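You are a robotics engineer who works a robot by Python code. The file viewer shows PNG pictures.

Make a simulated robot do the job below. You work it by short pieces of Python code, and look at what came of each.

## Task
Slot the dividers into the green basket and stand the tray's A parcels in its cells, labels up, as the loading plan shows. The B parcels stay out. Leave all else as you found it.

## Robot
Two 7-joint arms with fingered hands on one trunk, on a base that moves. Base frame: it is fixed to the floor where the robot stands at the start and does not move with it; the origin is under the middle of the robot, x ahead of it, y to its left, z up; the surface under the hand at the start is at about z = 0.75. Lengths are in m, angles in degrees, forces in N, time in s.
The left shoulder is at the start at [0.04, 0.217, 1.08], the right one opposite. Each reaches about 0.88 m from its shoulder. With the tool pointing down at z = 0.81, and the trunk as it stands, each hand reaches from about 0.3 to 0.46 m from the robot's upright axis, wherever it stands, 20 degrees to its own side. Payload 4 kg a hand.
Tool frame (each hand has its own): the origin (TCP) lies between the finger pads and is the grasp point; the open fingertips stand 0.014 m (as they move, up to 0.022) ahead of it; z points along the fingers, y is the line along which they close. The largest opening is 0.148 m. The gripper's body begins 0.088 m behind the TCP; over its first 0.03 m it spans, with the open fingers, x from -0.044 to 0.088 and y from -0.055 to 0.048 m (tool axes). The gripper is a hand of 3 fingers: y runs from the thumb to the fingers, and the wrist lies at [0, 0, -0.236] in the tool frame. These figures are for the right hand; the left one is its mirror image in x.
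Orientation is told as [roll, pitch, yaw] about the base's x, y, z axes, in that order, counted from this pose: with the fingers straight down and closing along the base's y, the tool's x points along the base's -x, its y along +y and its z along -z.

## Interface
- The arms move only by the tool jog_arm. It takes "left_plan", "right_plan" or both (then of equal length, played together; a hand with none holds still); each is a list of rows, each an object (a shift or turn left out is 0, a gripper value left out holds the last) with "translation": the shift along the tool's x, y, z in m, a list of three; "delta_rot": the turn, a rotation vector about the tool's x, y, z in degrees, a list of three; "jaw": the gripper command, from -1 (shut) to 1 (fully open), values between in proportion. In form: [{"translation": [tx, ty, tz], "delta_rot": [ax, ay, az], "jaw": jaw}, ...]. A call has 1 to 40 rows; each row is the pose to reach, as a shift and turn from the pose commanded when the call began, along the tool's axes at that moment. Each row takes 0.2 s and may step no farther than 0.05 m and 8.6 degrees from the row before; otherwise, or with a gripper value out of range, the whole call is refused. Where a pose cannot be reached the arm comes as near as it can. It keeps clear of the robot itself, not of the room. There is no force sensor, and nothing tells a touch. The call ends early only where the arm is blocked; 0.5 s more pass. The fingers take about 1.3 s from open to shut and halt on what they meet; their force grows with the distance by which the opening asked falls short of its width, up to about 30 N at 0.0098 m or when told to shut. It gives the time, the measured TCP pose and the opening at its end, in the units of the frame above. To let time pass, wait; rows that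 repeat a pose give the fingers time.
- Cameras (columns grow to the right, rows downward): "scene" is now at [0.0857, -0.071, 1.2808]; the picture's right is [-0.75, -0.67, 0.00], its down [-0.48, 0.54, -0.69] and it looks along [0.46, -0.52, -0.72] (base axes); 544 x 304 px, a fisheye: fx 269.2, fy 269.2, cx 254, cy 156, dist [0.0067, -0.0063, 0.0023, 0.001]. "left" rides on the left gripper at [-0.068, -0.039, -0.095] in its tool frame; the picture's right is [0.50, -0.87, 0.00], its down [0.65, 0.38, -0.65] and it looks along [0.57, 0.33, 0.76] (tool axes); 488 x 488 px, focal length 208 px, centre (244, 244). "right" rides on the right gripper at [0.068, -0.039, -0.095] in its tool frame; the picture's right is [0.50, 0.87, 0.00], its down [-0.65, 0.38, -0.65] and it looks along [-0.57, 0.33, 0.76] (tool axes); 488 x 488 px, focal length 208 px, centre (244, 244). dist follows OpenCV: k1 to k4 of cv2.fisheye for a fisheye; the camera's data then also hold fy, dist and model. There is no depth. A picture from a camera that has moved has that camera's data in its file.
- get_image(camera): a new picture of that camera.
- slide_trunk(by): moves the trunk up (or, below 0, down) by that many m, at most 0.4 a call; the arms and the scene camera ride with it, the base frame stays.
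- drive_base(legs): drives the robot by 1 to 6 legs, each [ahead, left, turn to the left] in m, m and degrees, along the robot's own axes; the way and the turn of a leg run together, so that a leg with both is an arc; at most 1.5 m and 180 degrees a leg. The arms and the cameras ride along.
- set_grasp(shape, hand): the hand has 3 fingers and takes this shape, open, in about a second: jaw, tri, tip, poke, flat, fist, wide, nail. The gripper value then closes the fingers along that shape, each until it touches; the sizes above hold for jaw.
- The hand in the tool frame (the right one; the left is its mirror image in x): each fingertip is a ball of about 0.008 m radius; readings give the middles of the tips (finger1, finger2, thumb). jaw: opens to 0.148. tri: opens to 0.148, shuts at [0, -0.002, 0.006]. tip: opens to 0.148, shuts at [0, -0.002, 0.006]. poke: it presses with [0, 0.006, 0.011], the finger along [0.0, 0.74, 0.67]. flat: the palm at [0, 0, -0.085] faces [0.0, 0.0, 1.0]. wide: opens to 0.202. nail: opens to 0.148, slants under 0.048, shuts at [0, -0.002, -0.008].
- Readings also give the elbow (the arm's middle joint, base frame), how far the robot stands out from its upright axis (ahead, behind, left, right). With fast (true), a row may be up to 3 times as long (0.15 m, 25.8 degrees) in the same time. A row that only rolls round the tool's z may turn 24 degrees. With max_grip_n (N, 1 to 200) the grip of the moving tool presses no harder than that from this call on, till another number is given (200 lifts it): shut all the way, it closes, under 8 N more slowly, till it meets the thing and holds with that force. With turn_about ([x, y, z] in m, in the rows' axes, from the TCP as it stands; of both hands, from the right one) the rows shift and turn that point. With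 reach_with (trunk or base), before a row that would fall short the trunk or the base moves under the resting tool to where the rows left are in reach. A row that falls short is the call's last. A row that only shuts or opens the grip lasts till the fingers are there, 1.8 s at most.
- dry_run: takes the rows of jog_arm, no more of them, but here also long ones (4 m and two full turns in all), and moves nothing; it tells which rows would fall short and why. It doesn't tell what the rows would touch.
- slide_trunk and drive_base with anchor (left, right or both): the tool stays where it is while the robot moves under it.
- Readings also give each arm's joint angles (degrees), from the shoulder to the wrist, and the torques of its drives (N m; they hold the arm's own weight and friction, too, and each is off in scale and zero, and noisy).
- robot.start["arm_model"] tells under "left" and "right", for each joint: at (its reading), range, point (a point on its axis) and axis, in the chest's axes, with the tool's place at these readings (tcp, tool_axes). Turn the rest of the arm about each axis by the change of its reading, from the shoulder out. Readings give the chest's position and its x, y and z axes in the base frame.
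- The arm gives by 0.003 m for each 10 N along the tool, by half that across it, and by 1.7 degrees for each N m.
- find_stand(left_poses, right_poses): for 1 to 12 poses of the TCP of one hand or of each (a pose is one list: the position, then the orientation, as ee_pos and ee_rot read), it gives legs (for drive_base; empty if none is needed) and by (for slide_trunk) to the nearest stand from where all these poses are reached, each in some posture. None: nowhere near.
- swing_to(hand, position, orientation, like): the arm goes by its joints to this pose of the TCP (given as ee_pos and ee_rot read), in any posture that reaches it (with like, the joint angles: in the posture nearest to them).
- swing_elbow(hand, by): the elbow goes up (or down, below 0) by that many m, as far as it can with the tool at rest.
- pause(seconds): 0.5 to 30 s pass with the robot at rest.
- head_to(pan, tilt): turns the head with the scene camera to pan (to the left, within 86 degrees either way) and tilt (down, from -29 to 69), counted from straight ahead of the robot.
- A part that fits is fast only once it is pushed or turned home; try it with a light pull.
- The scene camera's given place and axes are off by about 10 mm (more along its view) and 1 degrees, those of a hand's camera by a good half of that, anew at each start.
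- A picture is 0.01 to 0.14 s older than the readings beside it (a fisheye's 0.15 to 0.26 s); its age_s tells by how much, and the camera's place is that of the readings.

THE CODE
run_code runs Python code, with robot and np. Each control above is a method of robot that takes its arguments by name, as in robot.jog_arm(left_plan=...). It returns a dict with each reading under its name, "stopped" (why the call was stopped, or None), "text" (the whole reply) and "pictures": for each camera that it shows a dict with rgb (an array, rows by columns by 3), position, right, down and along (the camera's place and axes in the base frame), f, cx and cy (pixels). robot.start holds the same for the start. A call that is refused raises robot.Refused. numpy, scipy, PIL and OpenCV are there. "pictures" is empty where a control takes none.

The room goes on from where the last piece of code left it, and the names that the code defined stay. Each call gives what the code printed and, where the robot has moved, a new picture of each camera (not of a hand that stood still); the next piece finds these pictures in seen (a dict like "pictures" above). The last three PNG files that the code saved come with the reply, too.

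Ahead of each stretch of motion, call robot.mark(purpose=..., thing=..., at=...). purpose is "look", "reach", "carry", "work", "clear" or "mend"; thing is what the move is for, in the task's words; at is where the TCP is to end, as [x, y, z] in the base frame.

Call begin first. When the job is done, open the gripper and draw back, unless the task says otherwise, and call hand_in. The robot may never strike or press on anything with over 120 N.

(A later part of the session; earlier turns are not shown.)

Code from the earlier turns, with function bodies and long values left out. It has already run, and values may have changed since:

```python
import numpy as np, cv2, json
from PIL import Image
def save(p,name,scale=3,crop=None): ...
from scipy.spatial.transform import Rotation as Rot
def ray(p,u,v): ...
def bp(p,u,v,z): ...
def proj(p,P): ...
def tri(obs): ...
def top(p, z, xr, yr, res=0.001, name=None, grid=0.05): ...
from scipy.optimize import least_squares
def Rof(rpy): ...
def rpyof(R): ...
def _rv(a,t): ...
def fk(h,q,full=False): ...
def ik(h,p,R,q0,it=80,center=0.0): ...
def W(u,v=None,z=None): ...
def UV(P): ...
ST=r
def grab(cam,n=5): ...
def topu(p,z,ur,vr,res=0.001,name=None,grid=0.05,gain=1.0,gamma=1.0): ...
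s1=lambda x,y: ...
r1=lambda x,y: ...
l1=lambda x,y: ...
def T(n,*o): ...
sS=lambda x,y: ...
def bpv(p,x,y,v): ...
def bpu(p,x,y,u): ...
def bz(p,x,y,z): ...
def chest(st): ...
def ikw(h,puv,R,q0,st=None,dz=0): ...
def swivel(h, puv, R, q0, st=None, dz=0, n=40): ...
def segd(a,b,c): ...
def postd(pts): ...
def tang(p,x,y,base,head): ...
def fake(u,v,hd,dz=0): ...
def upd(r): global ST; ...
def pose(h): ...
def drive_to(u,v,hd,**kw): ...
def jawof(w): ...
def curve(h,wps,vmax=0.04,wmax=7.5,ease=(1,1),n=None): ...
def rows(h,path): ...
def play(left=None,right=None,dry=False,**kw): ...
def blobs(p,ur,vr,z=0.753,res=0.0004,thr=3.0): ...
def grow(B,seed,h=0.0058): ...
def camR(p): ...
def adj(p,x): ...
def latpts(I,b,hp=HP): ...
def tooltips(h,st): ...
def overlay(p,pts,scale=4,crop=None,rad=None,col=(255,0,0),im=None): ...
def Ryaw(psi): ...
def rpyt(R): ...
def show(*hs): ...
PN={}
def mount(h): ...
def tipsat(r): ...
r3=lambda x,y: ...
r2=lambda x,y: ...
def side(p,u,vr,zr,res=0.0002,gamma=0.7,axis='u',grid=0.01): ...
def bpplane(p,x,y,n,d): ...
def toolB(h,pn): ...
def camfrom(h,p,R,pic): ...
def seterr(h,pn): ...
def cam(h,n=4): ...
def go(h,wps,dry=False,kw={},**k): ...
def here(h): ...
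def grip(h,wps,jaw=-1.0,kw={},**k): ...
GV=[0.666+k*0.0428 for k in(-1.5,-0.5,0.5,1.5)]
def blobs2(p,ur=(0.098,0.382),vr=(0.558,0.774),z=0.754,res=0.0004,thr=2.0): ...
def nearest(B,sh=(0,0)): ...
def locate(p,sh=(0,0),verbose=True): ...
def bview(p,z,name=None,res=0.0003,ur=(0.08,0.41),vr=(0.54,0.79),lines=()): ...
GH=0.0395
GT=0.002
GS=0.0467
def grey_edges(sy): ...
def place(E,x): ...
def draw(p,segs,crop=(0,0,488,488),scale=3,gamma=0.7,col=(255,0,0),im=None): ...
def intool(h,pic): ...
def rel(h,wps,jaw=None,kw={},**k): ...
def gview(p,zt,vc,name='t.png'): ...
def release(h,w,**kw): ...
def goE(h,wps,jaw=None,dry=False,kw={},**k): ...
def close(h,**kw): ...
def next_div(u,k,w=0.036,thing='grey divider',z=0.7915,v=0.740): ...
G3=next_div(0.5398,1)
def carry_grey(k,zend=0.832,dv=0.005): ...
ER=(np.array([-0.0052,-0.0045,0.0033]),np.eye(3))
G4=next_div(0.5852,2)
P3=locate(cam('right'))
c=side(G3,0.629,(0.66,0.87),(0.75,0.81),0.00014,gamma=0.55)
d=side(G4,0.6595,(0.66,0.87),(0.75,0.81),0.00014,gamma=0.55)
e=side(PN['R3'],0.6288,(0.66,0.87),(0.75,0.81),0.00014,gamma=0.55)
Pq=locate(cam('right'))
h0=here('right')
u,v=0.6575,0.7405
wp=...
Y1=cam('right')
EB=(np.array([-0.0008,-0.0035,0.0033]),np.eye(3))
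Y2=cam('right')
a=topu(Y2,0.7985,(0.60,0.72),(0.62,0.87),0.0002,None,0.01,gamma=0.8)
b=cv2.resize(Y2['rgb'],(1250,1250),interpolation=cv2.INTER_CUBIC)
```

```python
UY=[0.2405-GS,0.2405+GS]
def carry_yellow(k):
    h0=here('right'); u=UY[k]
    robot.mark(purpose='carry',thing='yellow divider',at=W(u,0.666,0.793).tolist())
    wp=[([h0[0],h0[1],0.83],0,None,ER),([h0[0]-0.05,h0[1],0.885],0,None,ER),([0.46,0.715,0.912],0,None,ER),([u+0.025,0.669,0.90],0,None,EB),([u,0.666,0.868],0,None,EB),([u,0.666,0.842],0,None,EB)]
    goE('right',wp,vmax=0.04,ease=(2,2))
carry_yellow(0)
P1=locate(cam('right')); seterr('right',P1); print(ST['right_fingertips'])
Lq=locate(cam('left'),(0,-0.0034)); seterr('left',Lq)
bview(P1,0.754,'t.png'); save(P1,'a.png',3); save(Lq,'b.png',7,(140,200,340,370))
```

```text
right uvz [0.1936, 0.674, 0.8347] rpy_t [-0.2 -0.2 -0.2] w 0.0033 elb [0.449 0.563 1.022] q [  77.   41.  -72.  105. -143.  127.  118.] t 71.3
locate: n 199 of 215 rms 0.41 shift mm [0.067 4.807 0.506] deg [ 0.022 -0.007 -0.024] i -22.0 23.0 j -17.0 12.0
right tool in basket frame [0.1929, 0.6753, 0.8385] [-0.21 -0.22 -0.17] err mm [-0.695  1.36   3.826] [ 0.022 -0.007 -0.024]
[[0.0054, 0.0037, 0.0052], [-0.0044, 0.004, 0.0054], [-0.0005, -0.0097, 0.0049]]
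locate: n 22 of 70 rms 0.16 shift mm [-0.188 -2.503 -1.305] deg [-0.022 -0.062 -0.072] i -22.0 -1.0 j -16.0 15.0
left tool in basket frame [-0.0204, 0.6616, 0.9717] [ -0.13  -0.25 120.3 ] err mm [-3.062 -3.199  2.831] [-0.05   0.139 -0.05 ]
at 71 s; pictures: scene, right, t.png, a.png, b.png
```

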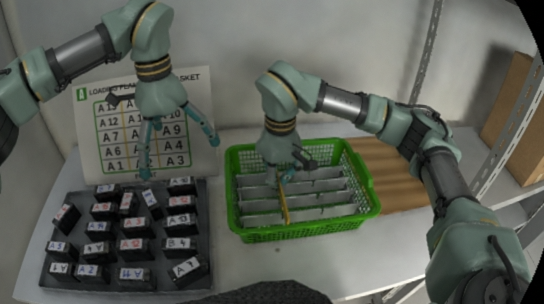

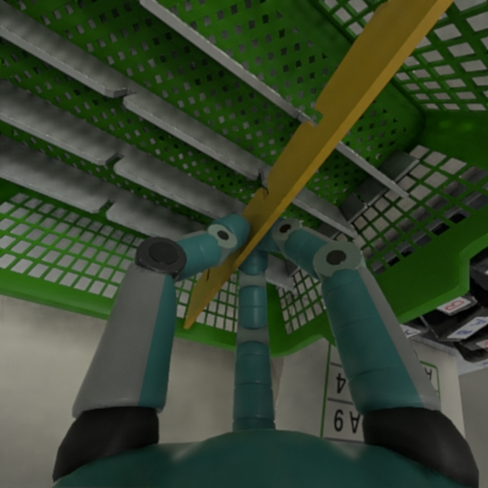

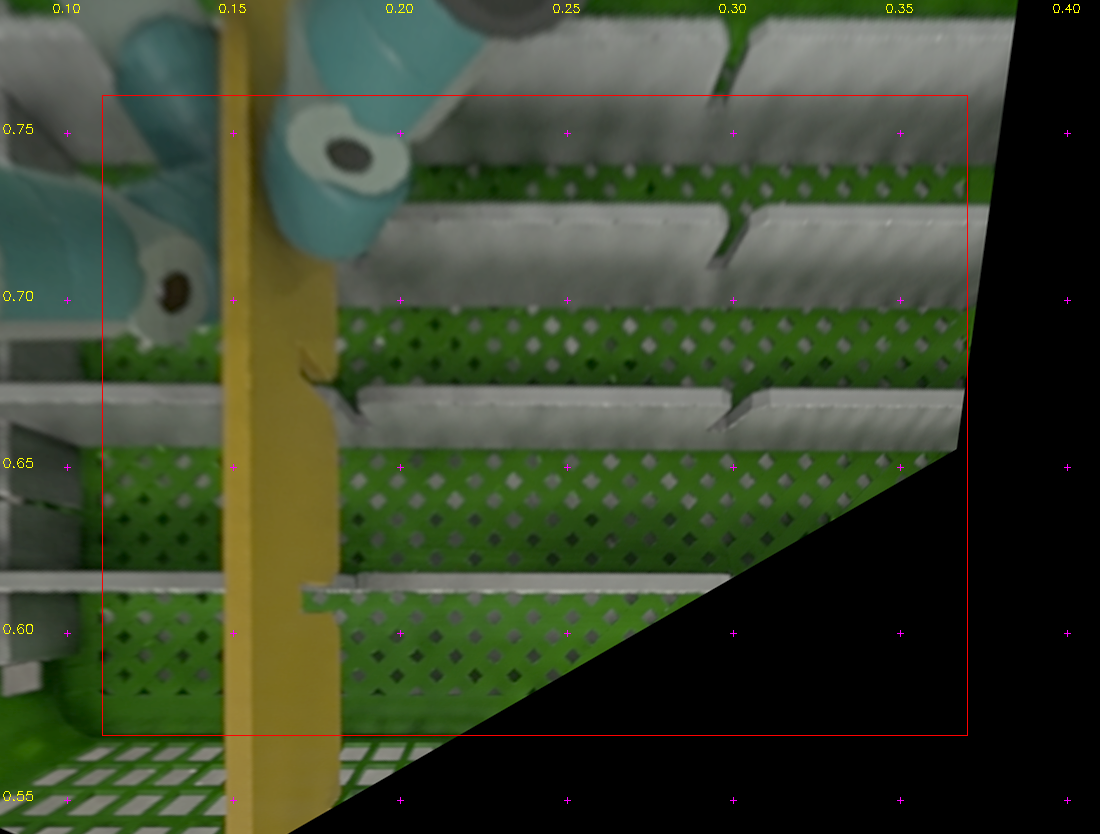

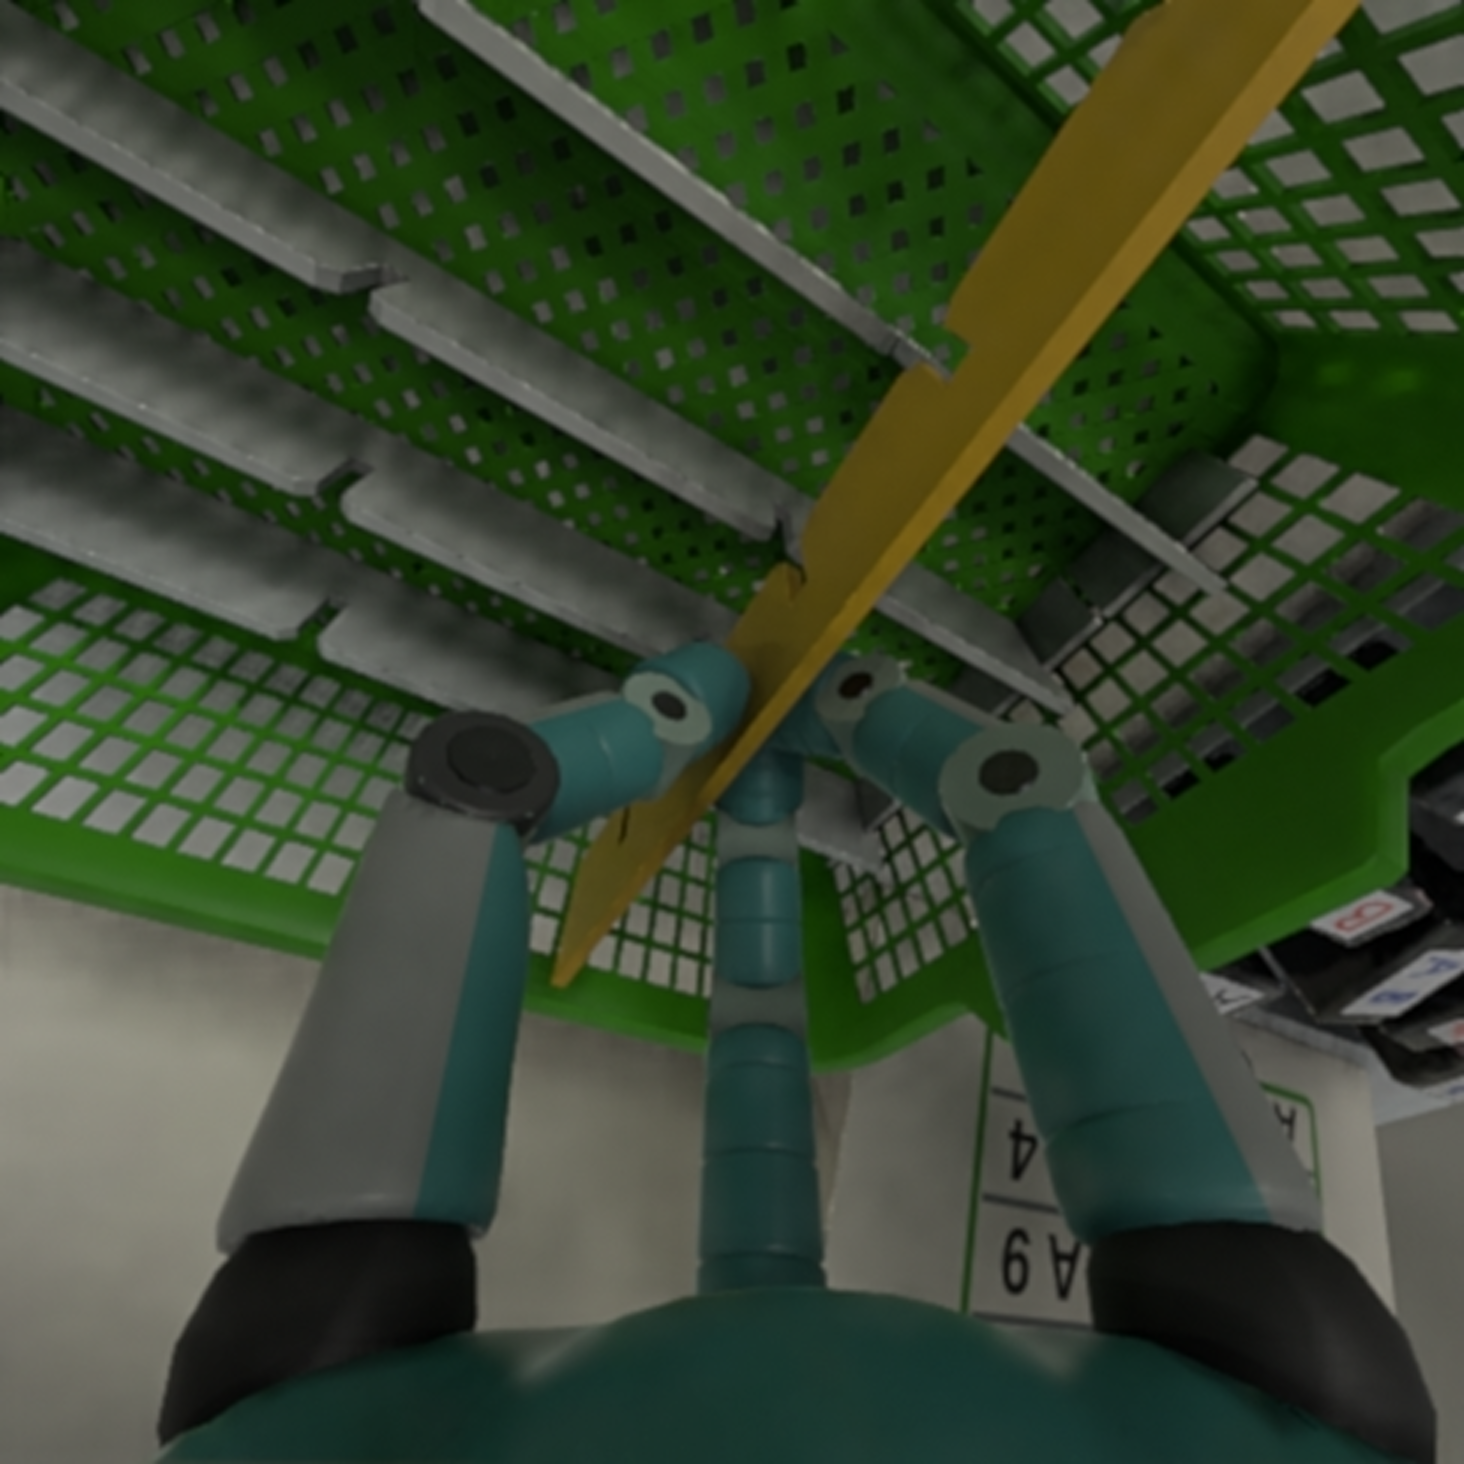

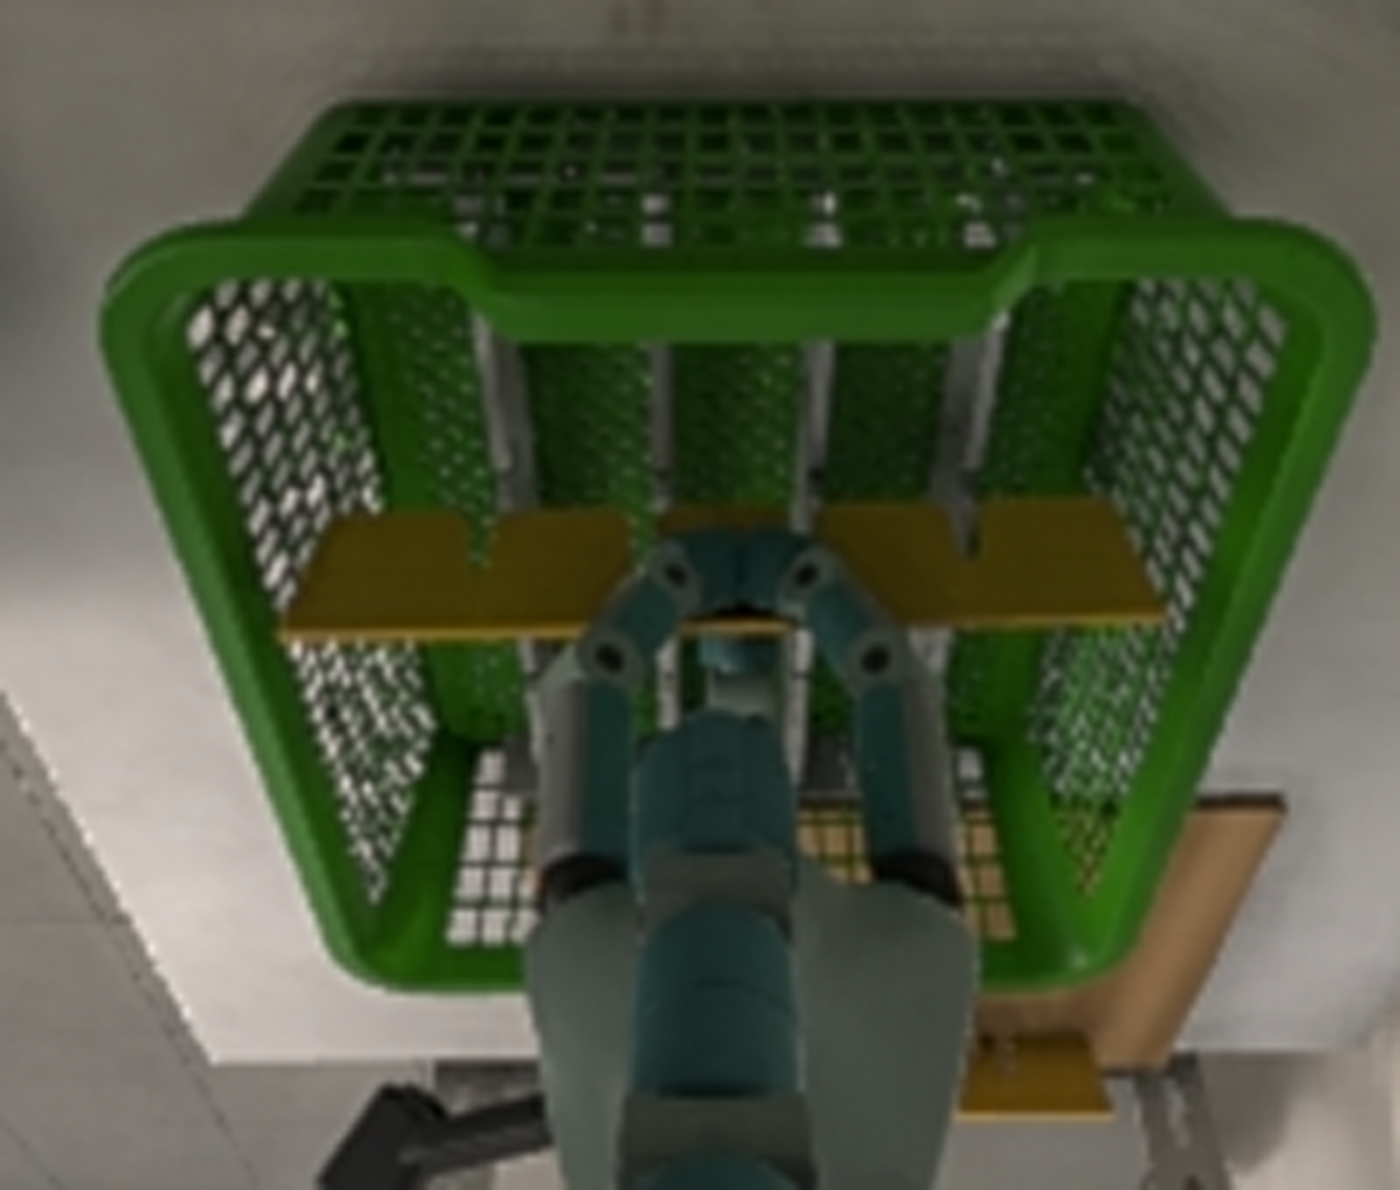

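```python
P1=locate(P1,(0,-0.01167)); seterr('right',P1)
YP=0.0429
def yellow_edges(sy):
    E=[];y=sy*GT; cs=[(k-1.5)*YP for k in range(4)]
    E.append(([-0.105,y,GH],[0.105,y,GH])); E.append(([-0.105,-y,GH],[0.105,-y,GH]))
    xs=[-0.1065]+[c+s*0.0055 for c in cs for s in(-1,1)]+[0.1065]
    for i in range(5): E.append(([xs[2*i]+0.002,y,0],[xs[2*i+1]-0.002,y,0]))
    for c in cs:
        for s in(-1,1): E.append(([c+s*0.0027,y,0.004],[c+s*0.0027,y,0.0195]))
        E.append(([c-0.002,y,0.0205],[c+0.002,y,0.0205]))
    for s in(-1,1): E.append(([s*0.1067,y,0.002],[s*0.111,y,GH-0.002]))
    return np.array(E,float)
def yellowness(p):
    im=p['rgb'].astype(np.float32)+4; return cv2.GaussianBlur((im[...,0]-im[...,2])/im.sum(2)+(im[...,0]-im[...,1])/im.sum(2),(0,0),0.5)
def efit(views,x0,fixed=(),prior=(3e-3,3e-3,3e-3,3,3,3),rng=(4,2.5,1.5,1.2),feat=None):
    """views: (camera, model edges); x0 = u,v,z,ru,rv,rz,baseyaw"""
    x0=np.array(x0,float); x=x0.copy(); F=[(feat or yellowness)(p) for p,_ in views]
    for rg in rng:
        M=[]
        for (p,E),Fi in zip(views,F):
            for e in E:
                n=max(2,int(np.linalg.norm(e[1]-e[0])/0.003)); t=(np.arange(n)+0.5)/n; Pm=e[0]+t[:,None]*(e[1]-e[0])
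                a=proj(p,place(Pm,x)); d=proj(p,place(Pm+1e-4*(e[1]-e[0])/np.linalg.norm(e[1]-e[0]),x))-a; d/=np.linalg.norm(d,axis=1)[:,None]; nn=np.c_[-d[:,1],d[:,0]]
                s=np.arange(-rg-0.5,rg+0.51,0.25); Q=(a[:,None]+s[None,:,None]*nn[:,None]-0.5).astype(np.float32)
                pr=cv2.remap(Fi,Q[...,0],Q[...,1],cv2.INTER_CUBIC); g=np.abs(pr[:,4:]-pr[:,:-4]); sm=s[2:-2]
                for i in range(n):
                    k=g[i].argmax()
                    if 0<k<len(sm)-1 and g[i,k]>0.06 and (a[i]>5).all() and (a[i]<483).all(): M.append((p,Pm[i],a[i]+sm[k]*nn[i],nn[i]))
        G=[(p,np.array([m[1] for m in M if m[0] is p]),np.array([m[2] for m in M if m[0] is p]),np.array([m[3] for m in M if m[0] is p])) for p,_ in views]
        def f(y):
            xx=np.r_[y,x0[6:]]
            return np.concatenate([((proj(p,place(Pm,xx))-q)*nn).sum(1) for p,Pm,q,nn in G if len(Pm)]+[(y-x0[:6])/np.array(prior)*0.4])
        s=least_squares(f,x[:6],loss='cauchy',f_scale=0.4,x_scale=[1e-3]*3+[1]*3); x=np.r_[s.x,x0[6:]]
    print('fit',np.round(x[:3],4).tolist(),x[3:6].round(2),'n',[len(g[1]) for g in G],'med',np.median(np.abs(s.fun)).round(2)); return x
def greysegs(): return np.vstack([place(grey_edges(-1)[[0,1,2,3,4,5,7,10,14,17]],np.array([0.2405,v,0.7548,0,0,0])) for v in GV])
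def yfit(P,Lq,x0):
    x=efit([(P,yellow_edges(-1)),(Lq,yellow_edges(1))],x0)
    a=draw(P,place(yellow_edges(-1),x),(170,0,470,340),3.5); a=draw(P,greysegs(),(170,0,470,340),3.5,col=(0,200,255),im=a)
    b=draw(Lq,place(yellow_edges(1),x),(170,235,320,335),7); b=draw(Lq,greysegs(),(170,235,320,335),7,col=(0,200,255),im=b)
    Image.fromarray(a).save('a.png'); Image.fromarray(b).save('b.png'); return x
h0=here('right')
x=yfit(P1,Lq,[h0[0]+0.001,h0[1],h0[2]+0.001-GH,0,-1,0,90])
```

```text
locate: n 191 of 211 rms 0.32 shift mm [ -0.028 -11.721  -0.051] deg [ 0.022 -0.008 -0.007] i -22.0 23.0 j -17.0 10.0
right tool in basket frame [0.1929, 0.6637, 0.8385] [-0.22 -0.24 -0.18] err mm [ -0.7   -10.321   3.795] [ 0.044 -0.015 -0.032]
fit [0.1947, 0.6629, 0.8037] [-1.52 -3.04  0.94] n [107, 147] med 0.36
at 71 s; pictures: a.png, b.png
```

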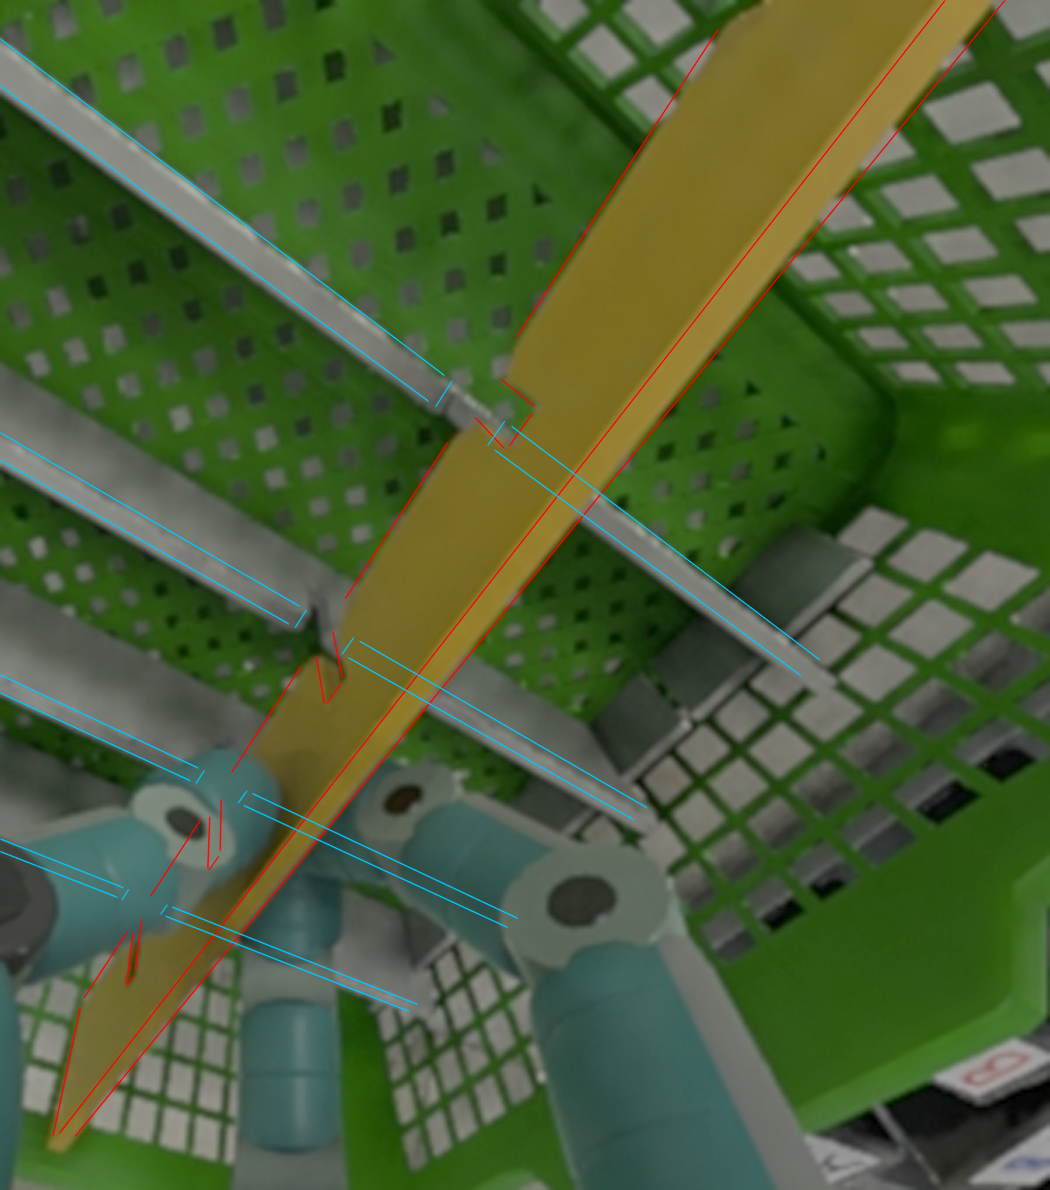

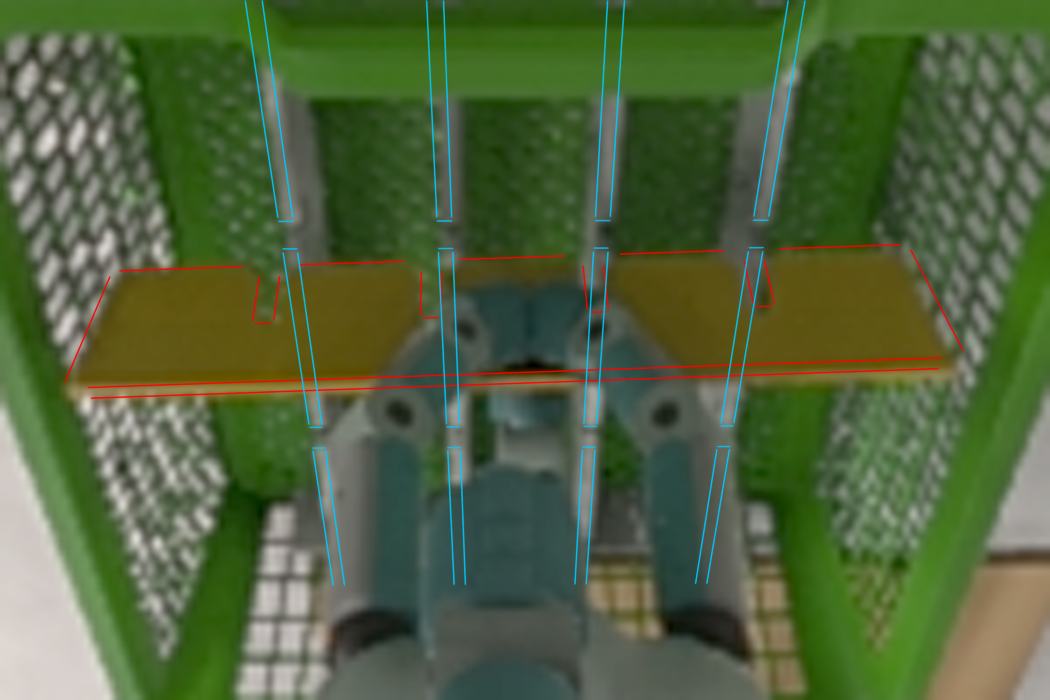

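```python
def yellowness(p):
    im=p['rgb'].astype(np.float32); f=(im[...,0]-im[...,1])+0.5*(im[...,0]-im[...,2]); return f/np.percentile(f,99.5)*0.5
def yfit(P,Lq,x0,zmin=-1):
    Er=yellow_edges(-1)[1:]; El=yellow_edges(1)[1:]
    x=efit([(P,Er),(Lq,El)],x0,rng=(4,3,2,1.5,1.2))
    a=draw(P,place(yellow_edges(-1),x),(170,0,470,340),3.5); a=draw(P,greysegs(),(170,0,470,340),3.5,col=(0,200,255),im=a)
    b=draw(Lq,place(yellow_edges(1),x),(170,235,320,335),7); b=draw(Lq,greysegs(),(170,235,320,335),7,col=(0,200,255),im=b)
    Image.fromarray(a).save('a.png'); Image.fromarray(b).save('b.png'); return x
x=yfit(P1,Lq,[h0[0]+0.001,h0[1],h0[2]+0.002-GH,-0.5,-2,0.3,90])
print(efit([(P1,yellow_edges(-1)[1:])],x))
gview(P1,0.7943,(0.585,0.745),'t2.png')
```

```text
fit [0.1945, 0.6626, 0.8051] [-0.97 -1.5   0.8 ] n [127, 150] med 0.27
fit [0.1941, 0.6627, 0.8033] [-0.62 -2.31  0.62] n [125] med 0.24
[ 0.194  0.663  0.803 -0.618 -2.31   0.615 90.   ]
at 71 s; pictures: a.png, b.png, t2.png
```

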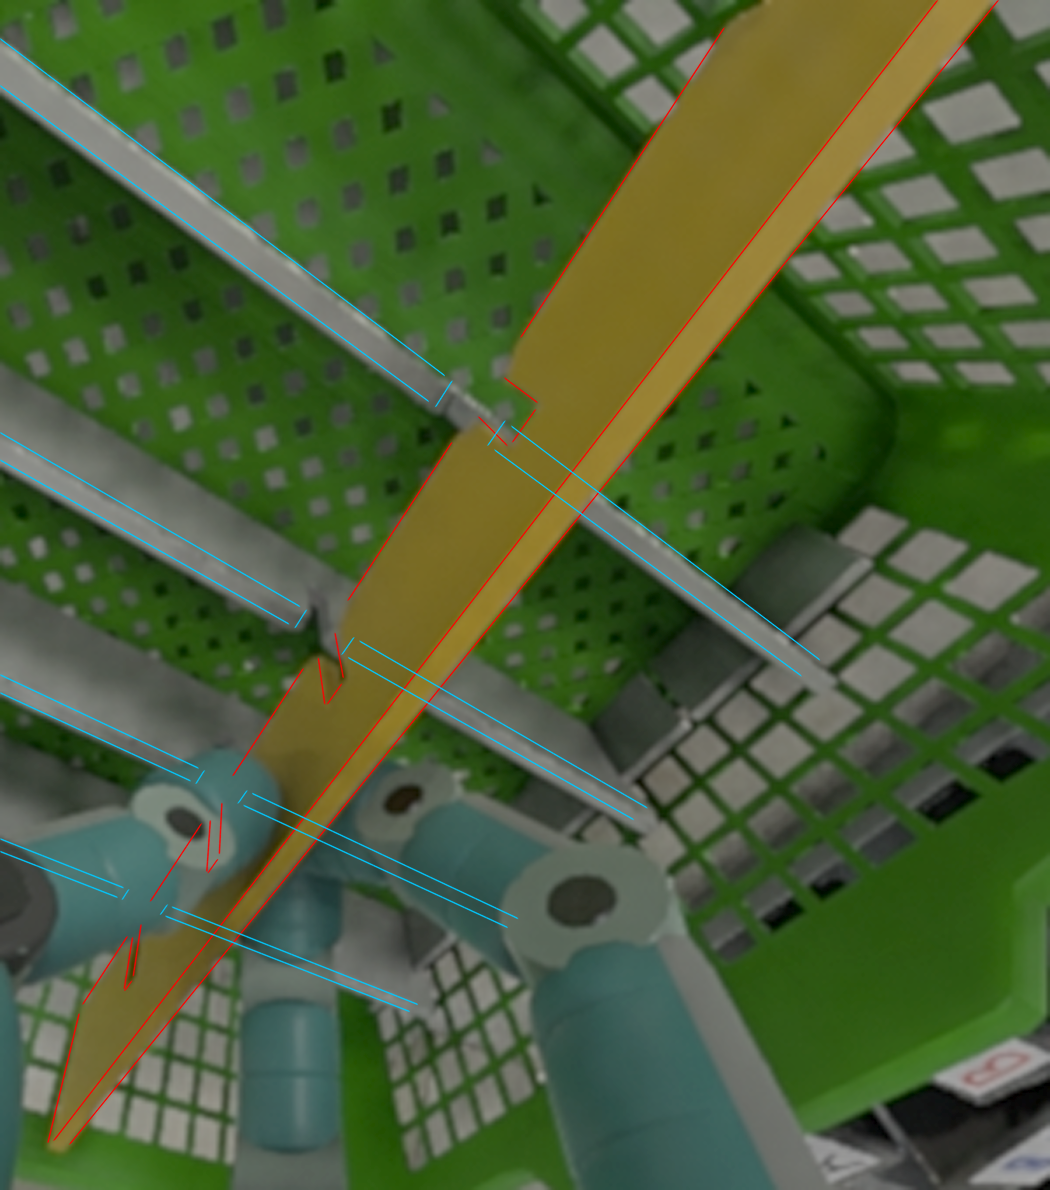

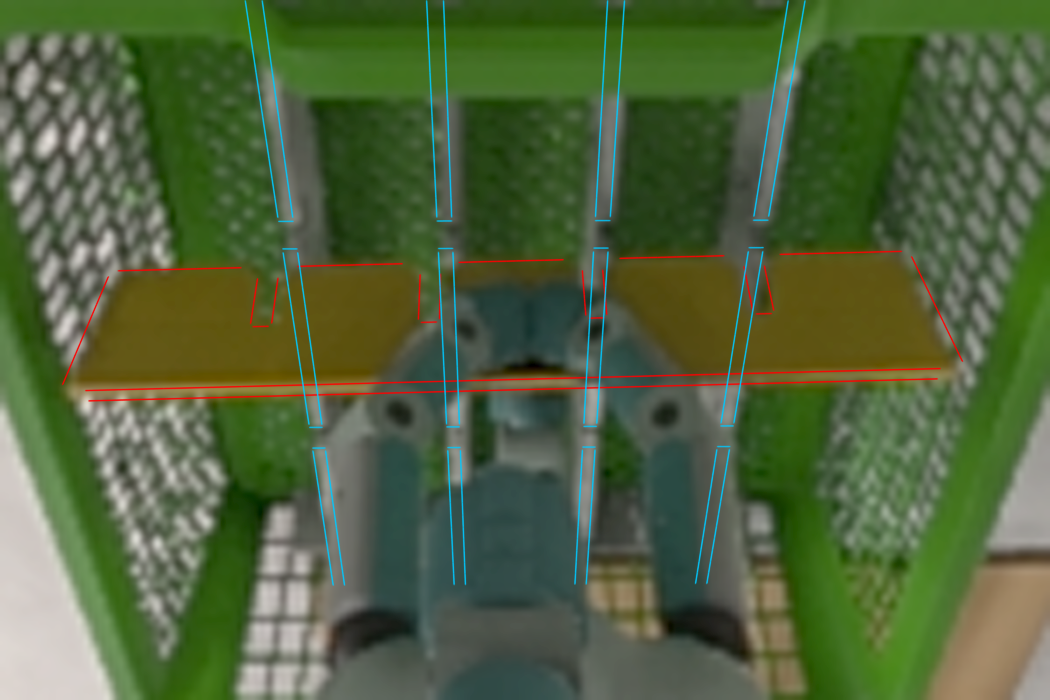

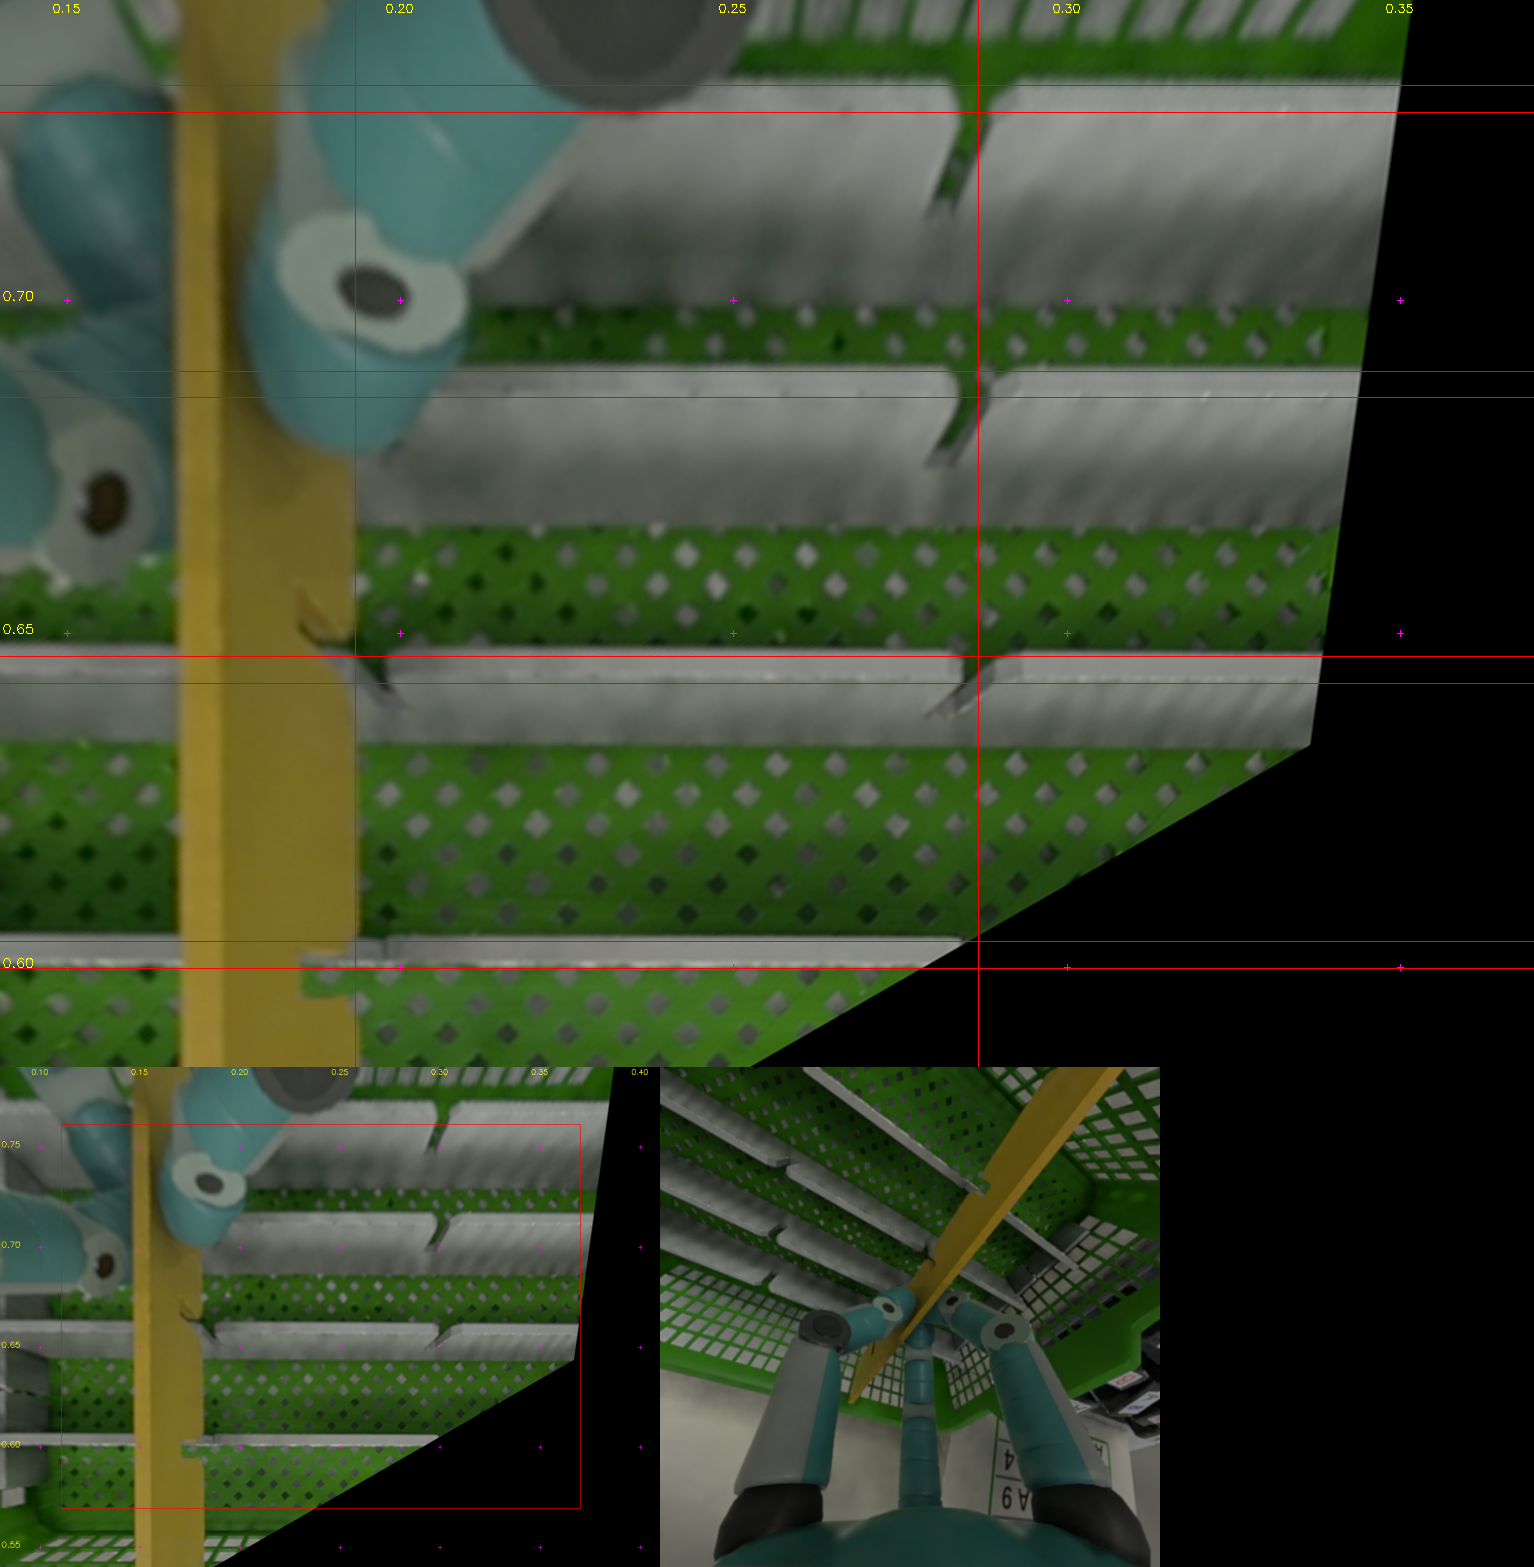

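```python
def rel(h,wps,jaw=None,kw={},**k):
    p0,R=pose(h); w2=[]
    for w in wps:
        rv=np.array([0,0,w[3]]) if np.isscalar(w[3]) else np.array(w[3])
        w2.append((UV(p0)+np.array(w[:3]),Rot.from_rotvec(np.radians(W(rv))).as_matrix()@R,w[4] if len(w)>4 else None))
    pa=curve(h,w2,**k)
    if jaw is not None: pa.append((pa[-1][0],pa[-1][1],jaw))
    return play(**{h:pa},**kw)
rr=(0.7,2.0,-0.65)
rel('right',[(0.0011,0.0036,-0.004,rr),(0.0011,0.0036,-0.022,rr)],vmax=0.005,wmax=1.2)
P2=locate(cam('right')); seterr('right',P2); Lq=cam('left')
x=yfit(P2,Lq,[0.194,0.6667,0.7815,0,0,0,90]); print(efit([(P2,yellow_edges(-1)[1:])],x))
```

```text
right uvz [0.1952, 0.675, 0.8145] rpy_t [ 1.9 -0.8 -0.7] w 0.0033 elb [0.454 0.552 1.002] q [  73.   42.  -70.  105. -144.  123.  120.] t 72.9
locate: n 156 of 174 rms 0.33 shift mm [-1.185  0.945 -1.204] deg [ 0.174 -0.077  0.009] i -22.0 19.0 j -17.0 2.0
right tool in basket frame [0.1935, 0.6659, 0.8172] [ 1.81 -1.02 -0.67] err mm [-1.776 -9.112  2.733] [ 0.218 -0.093 -0.023]
fit [0.1938, 0.6652, 0.7839] [-0.03  0.76  0.23] n [123, 134] med 0.28
fit [0.1933, 0.6655, 0.7816] [ 0.2  -0.39  0.09] n [124] med 0.25
[ 0.193  0.665  0.782  0.204 -0.394  0.09  90.   ]
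at 73 s; pictures: scene, right, a.png, b.png
```

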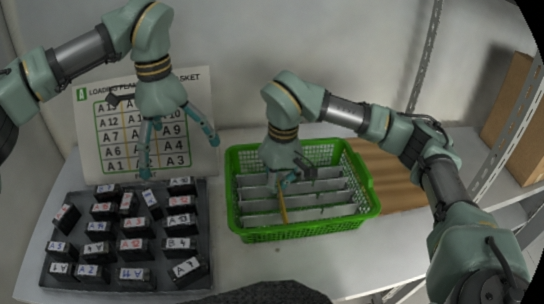

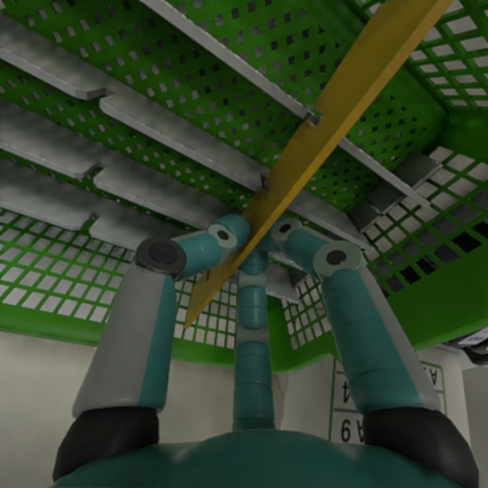

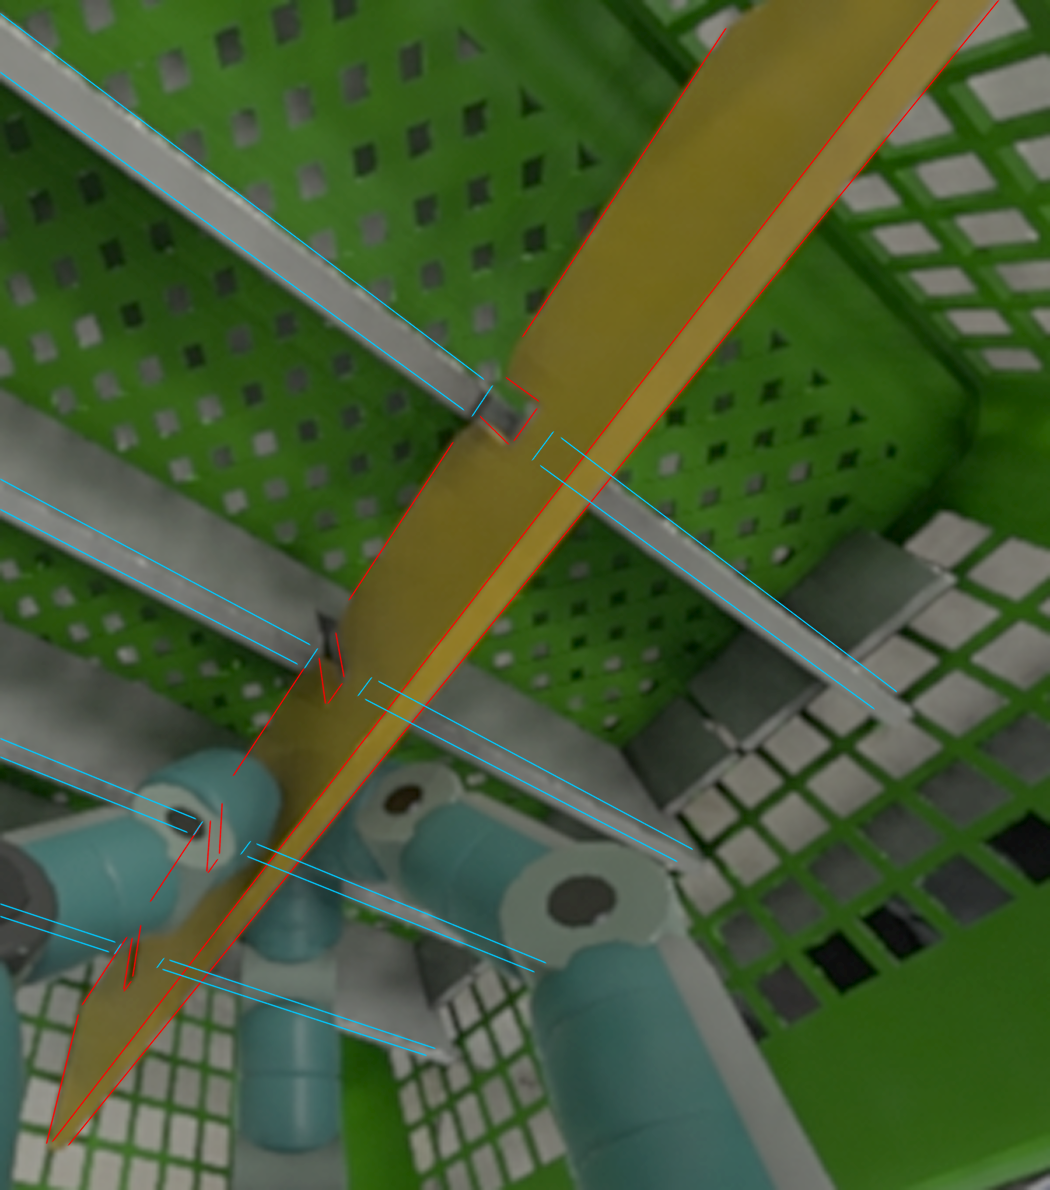

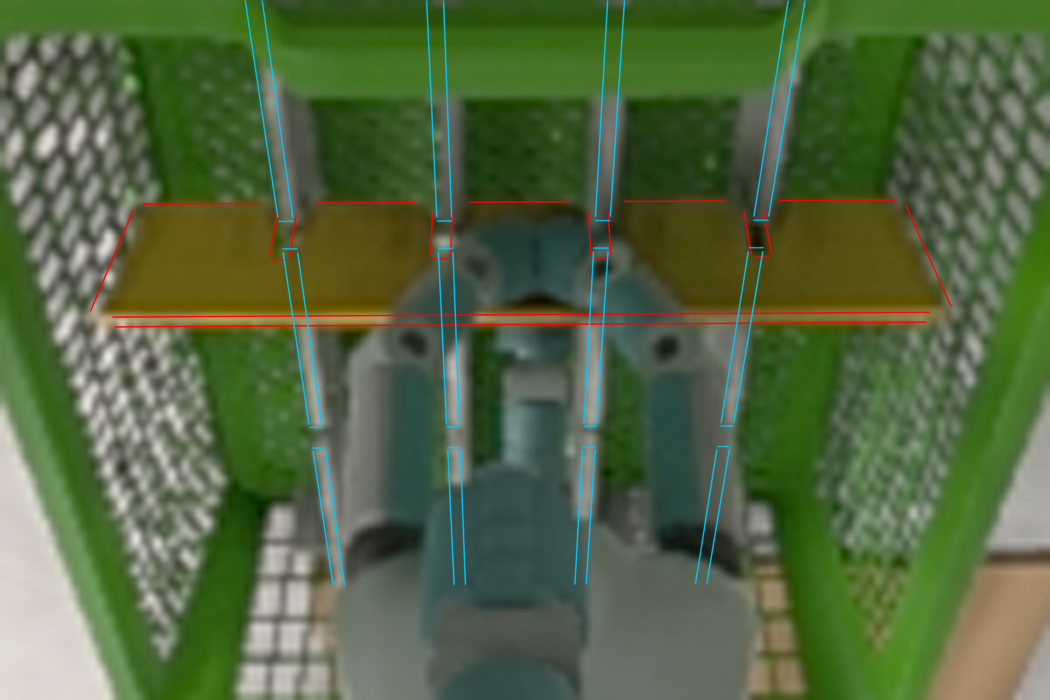

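```python
robot.mark(purpose='work',thing='yellow divider',at=W(UY[0],0.666,0.79).tolist())
rel('right',[(0.0005,0.001,-0.004,0),(0.0005,0.001,-0.028,0)],vmax=0.005)
P3=locate(cam('right')); seterr('right',P3); Lq=cam('left'); print(ST['right_fingertips'])
x=yfit(P3,Lq,[0.194,0.6665,0.7555,0,0,0,90]); print(efit([(P3,yellow_edges(-1)[1:])],x))
save(P3,'c.png',3)
```

```text
right uvz [0.195, 0.676, 0.7951] rpy_t [ 2.3 -1.7 -0.6] w 0.0037 elb [0.459 0.551 0.991] q [  70.   42.  -70.  105. -145.  120.  121.] t 74.5
locate: n 137 of 154 rms 0.42 shift mm [ 0.096  0.148 -0.458] deg [-0.214 -0.041  0.016] i -22.0 17.0 j -18.0 2.0
right tool in basket frame [0.1934, 0.6667, 0.7971] [ 2.17 -1.71 -0.55] err mm [-1.636 -9.304  1.99 ] [ 0.004 -0.134 -0.007]
[[0.0061, 0.0041, 0.0046], [-0.0032, 0.0039, 0.005], [-0.0005, -0.0097, 0.0049]]
fit [0.194, 0.6693, 0.7649] [4.35 1.23 0.95] n [99, 112] med 0.32
fit [0.1933, 0.6695, 0.7624] [4.22 0.31 0.93] n [106] med 0.19
[ 0.193  0.669  0.762  4.222  0.314  0.931 90.   ]
at 75 s; pictures: scene, right, a.png, b.png, c.png
```

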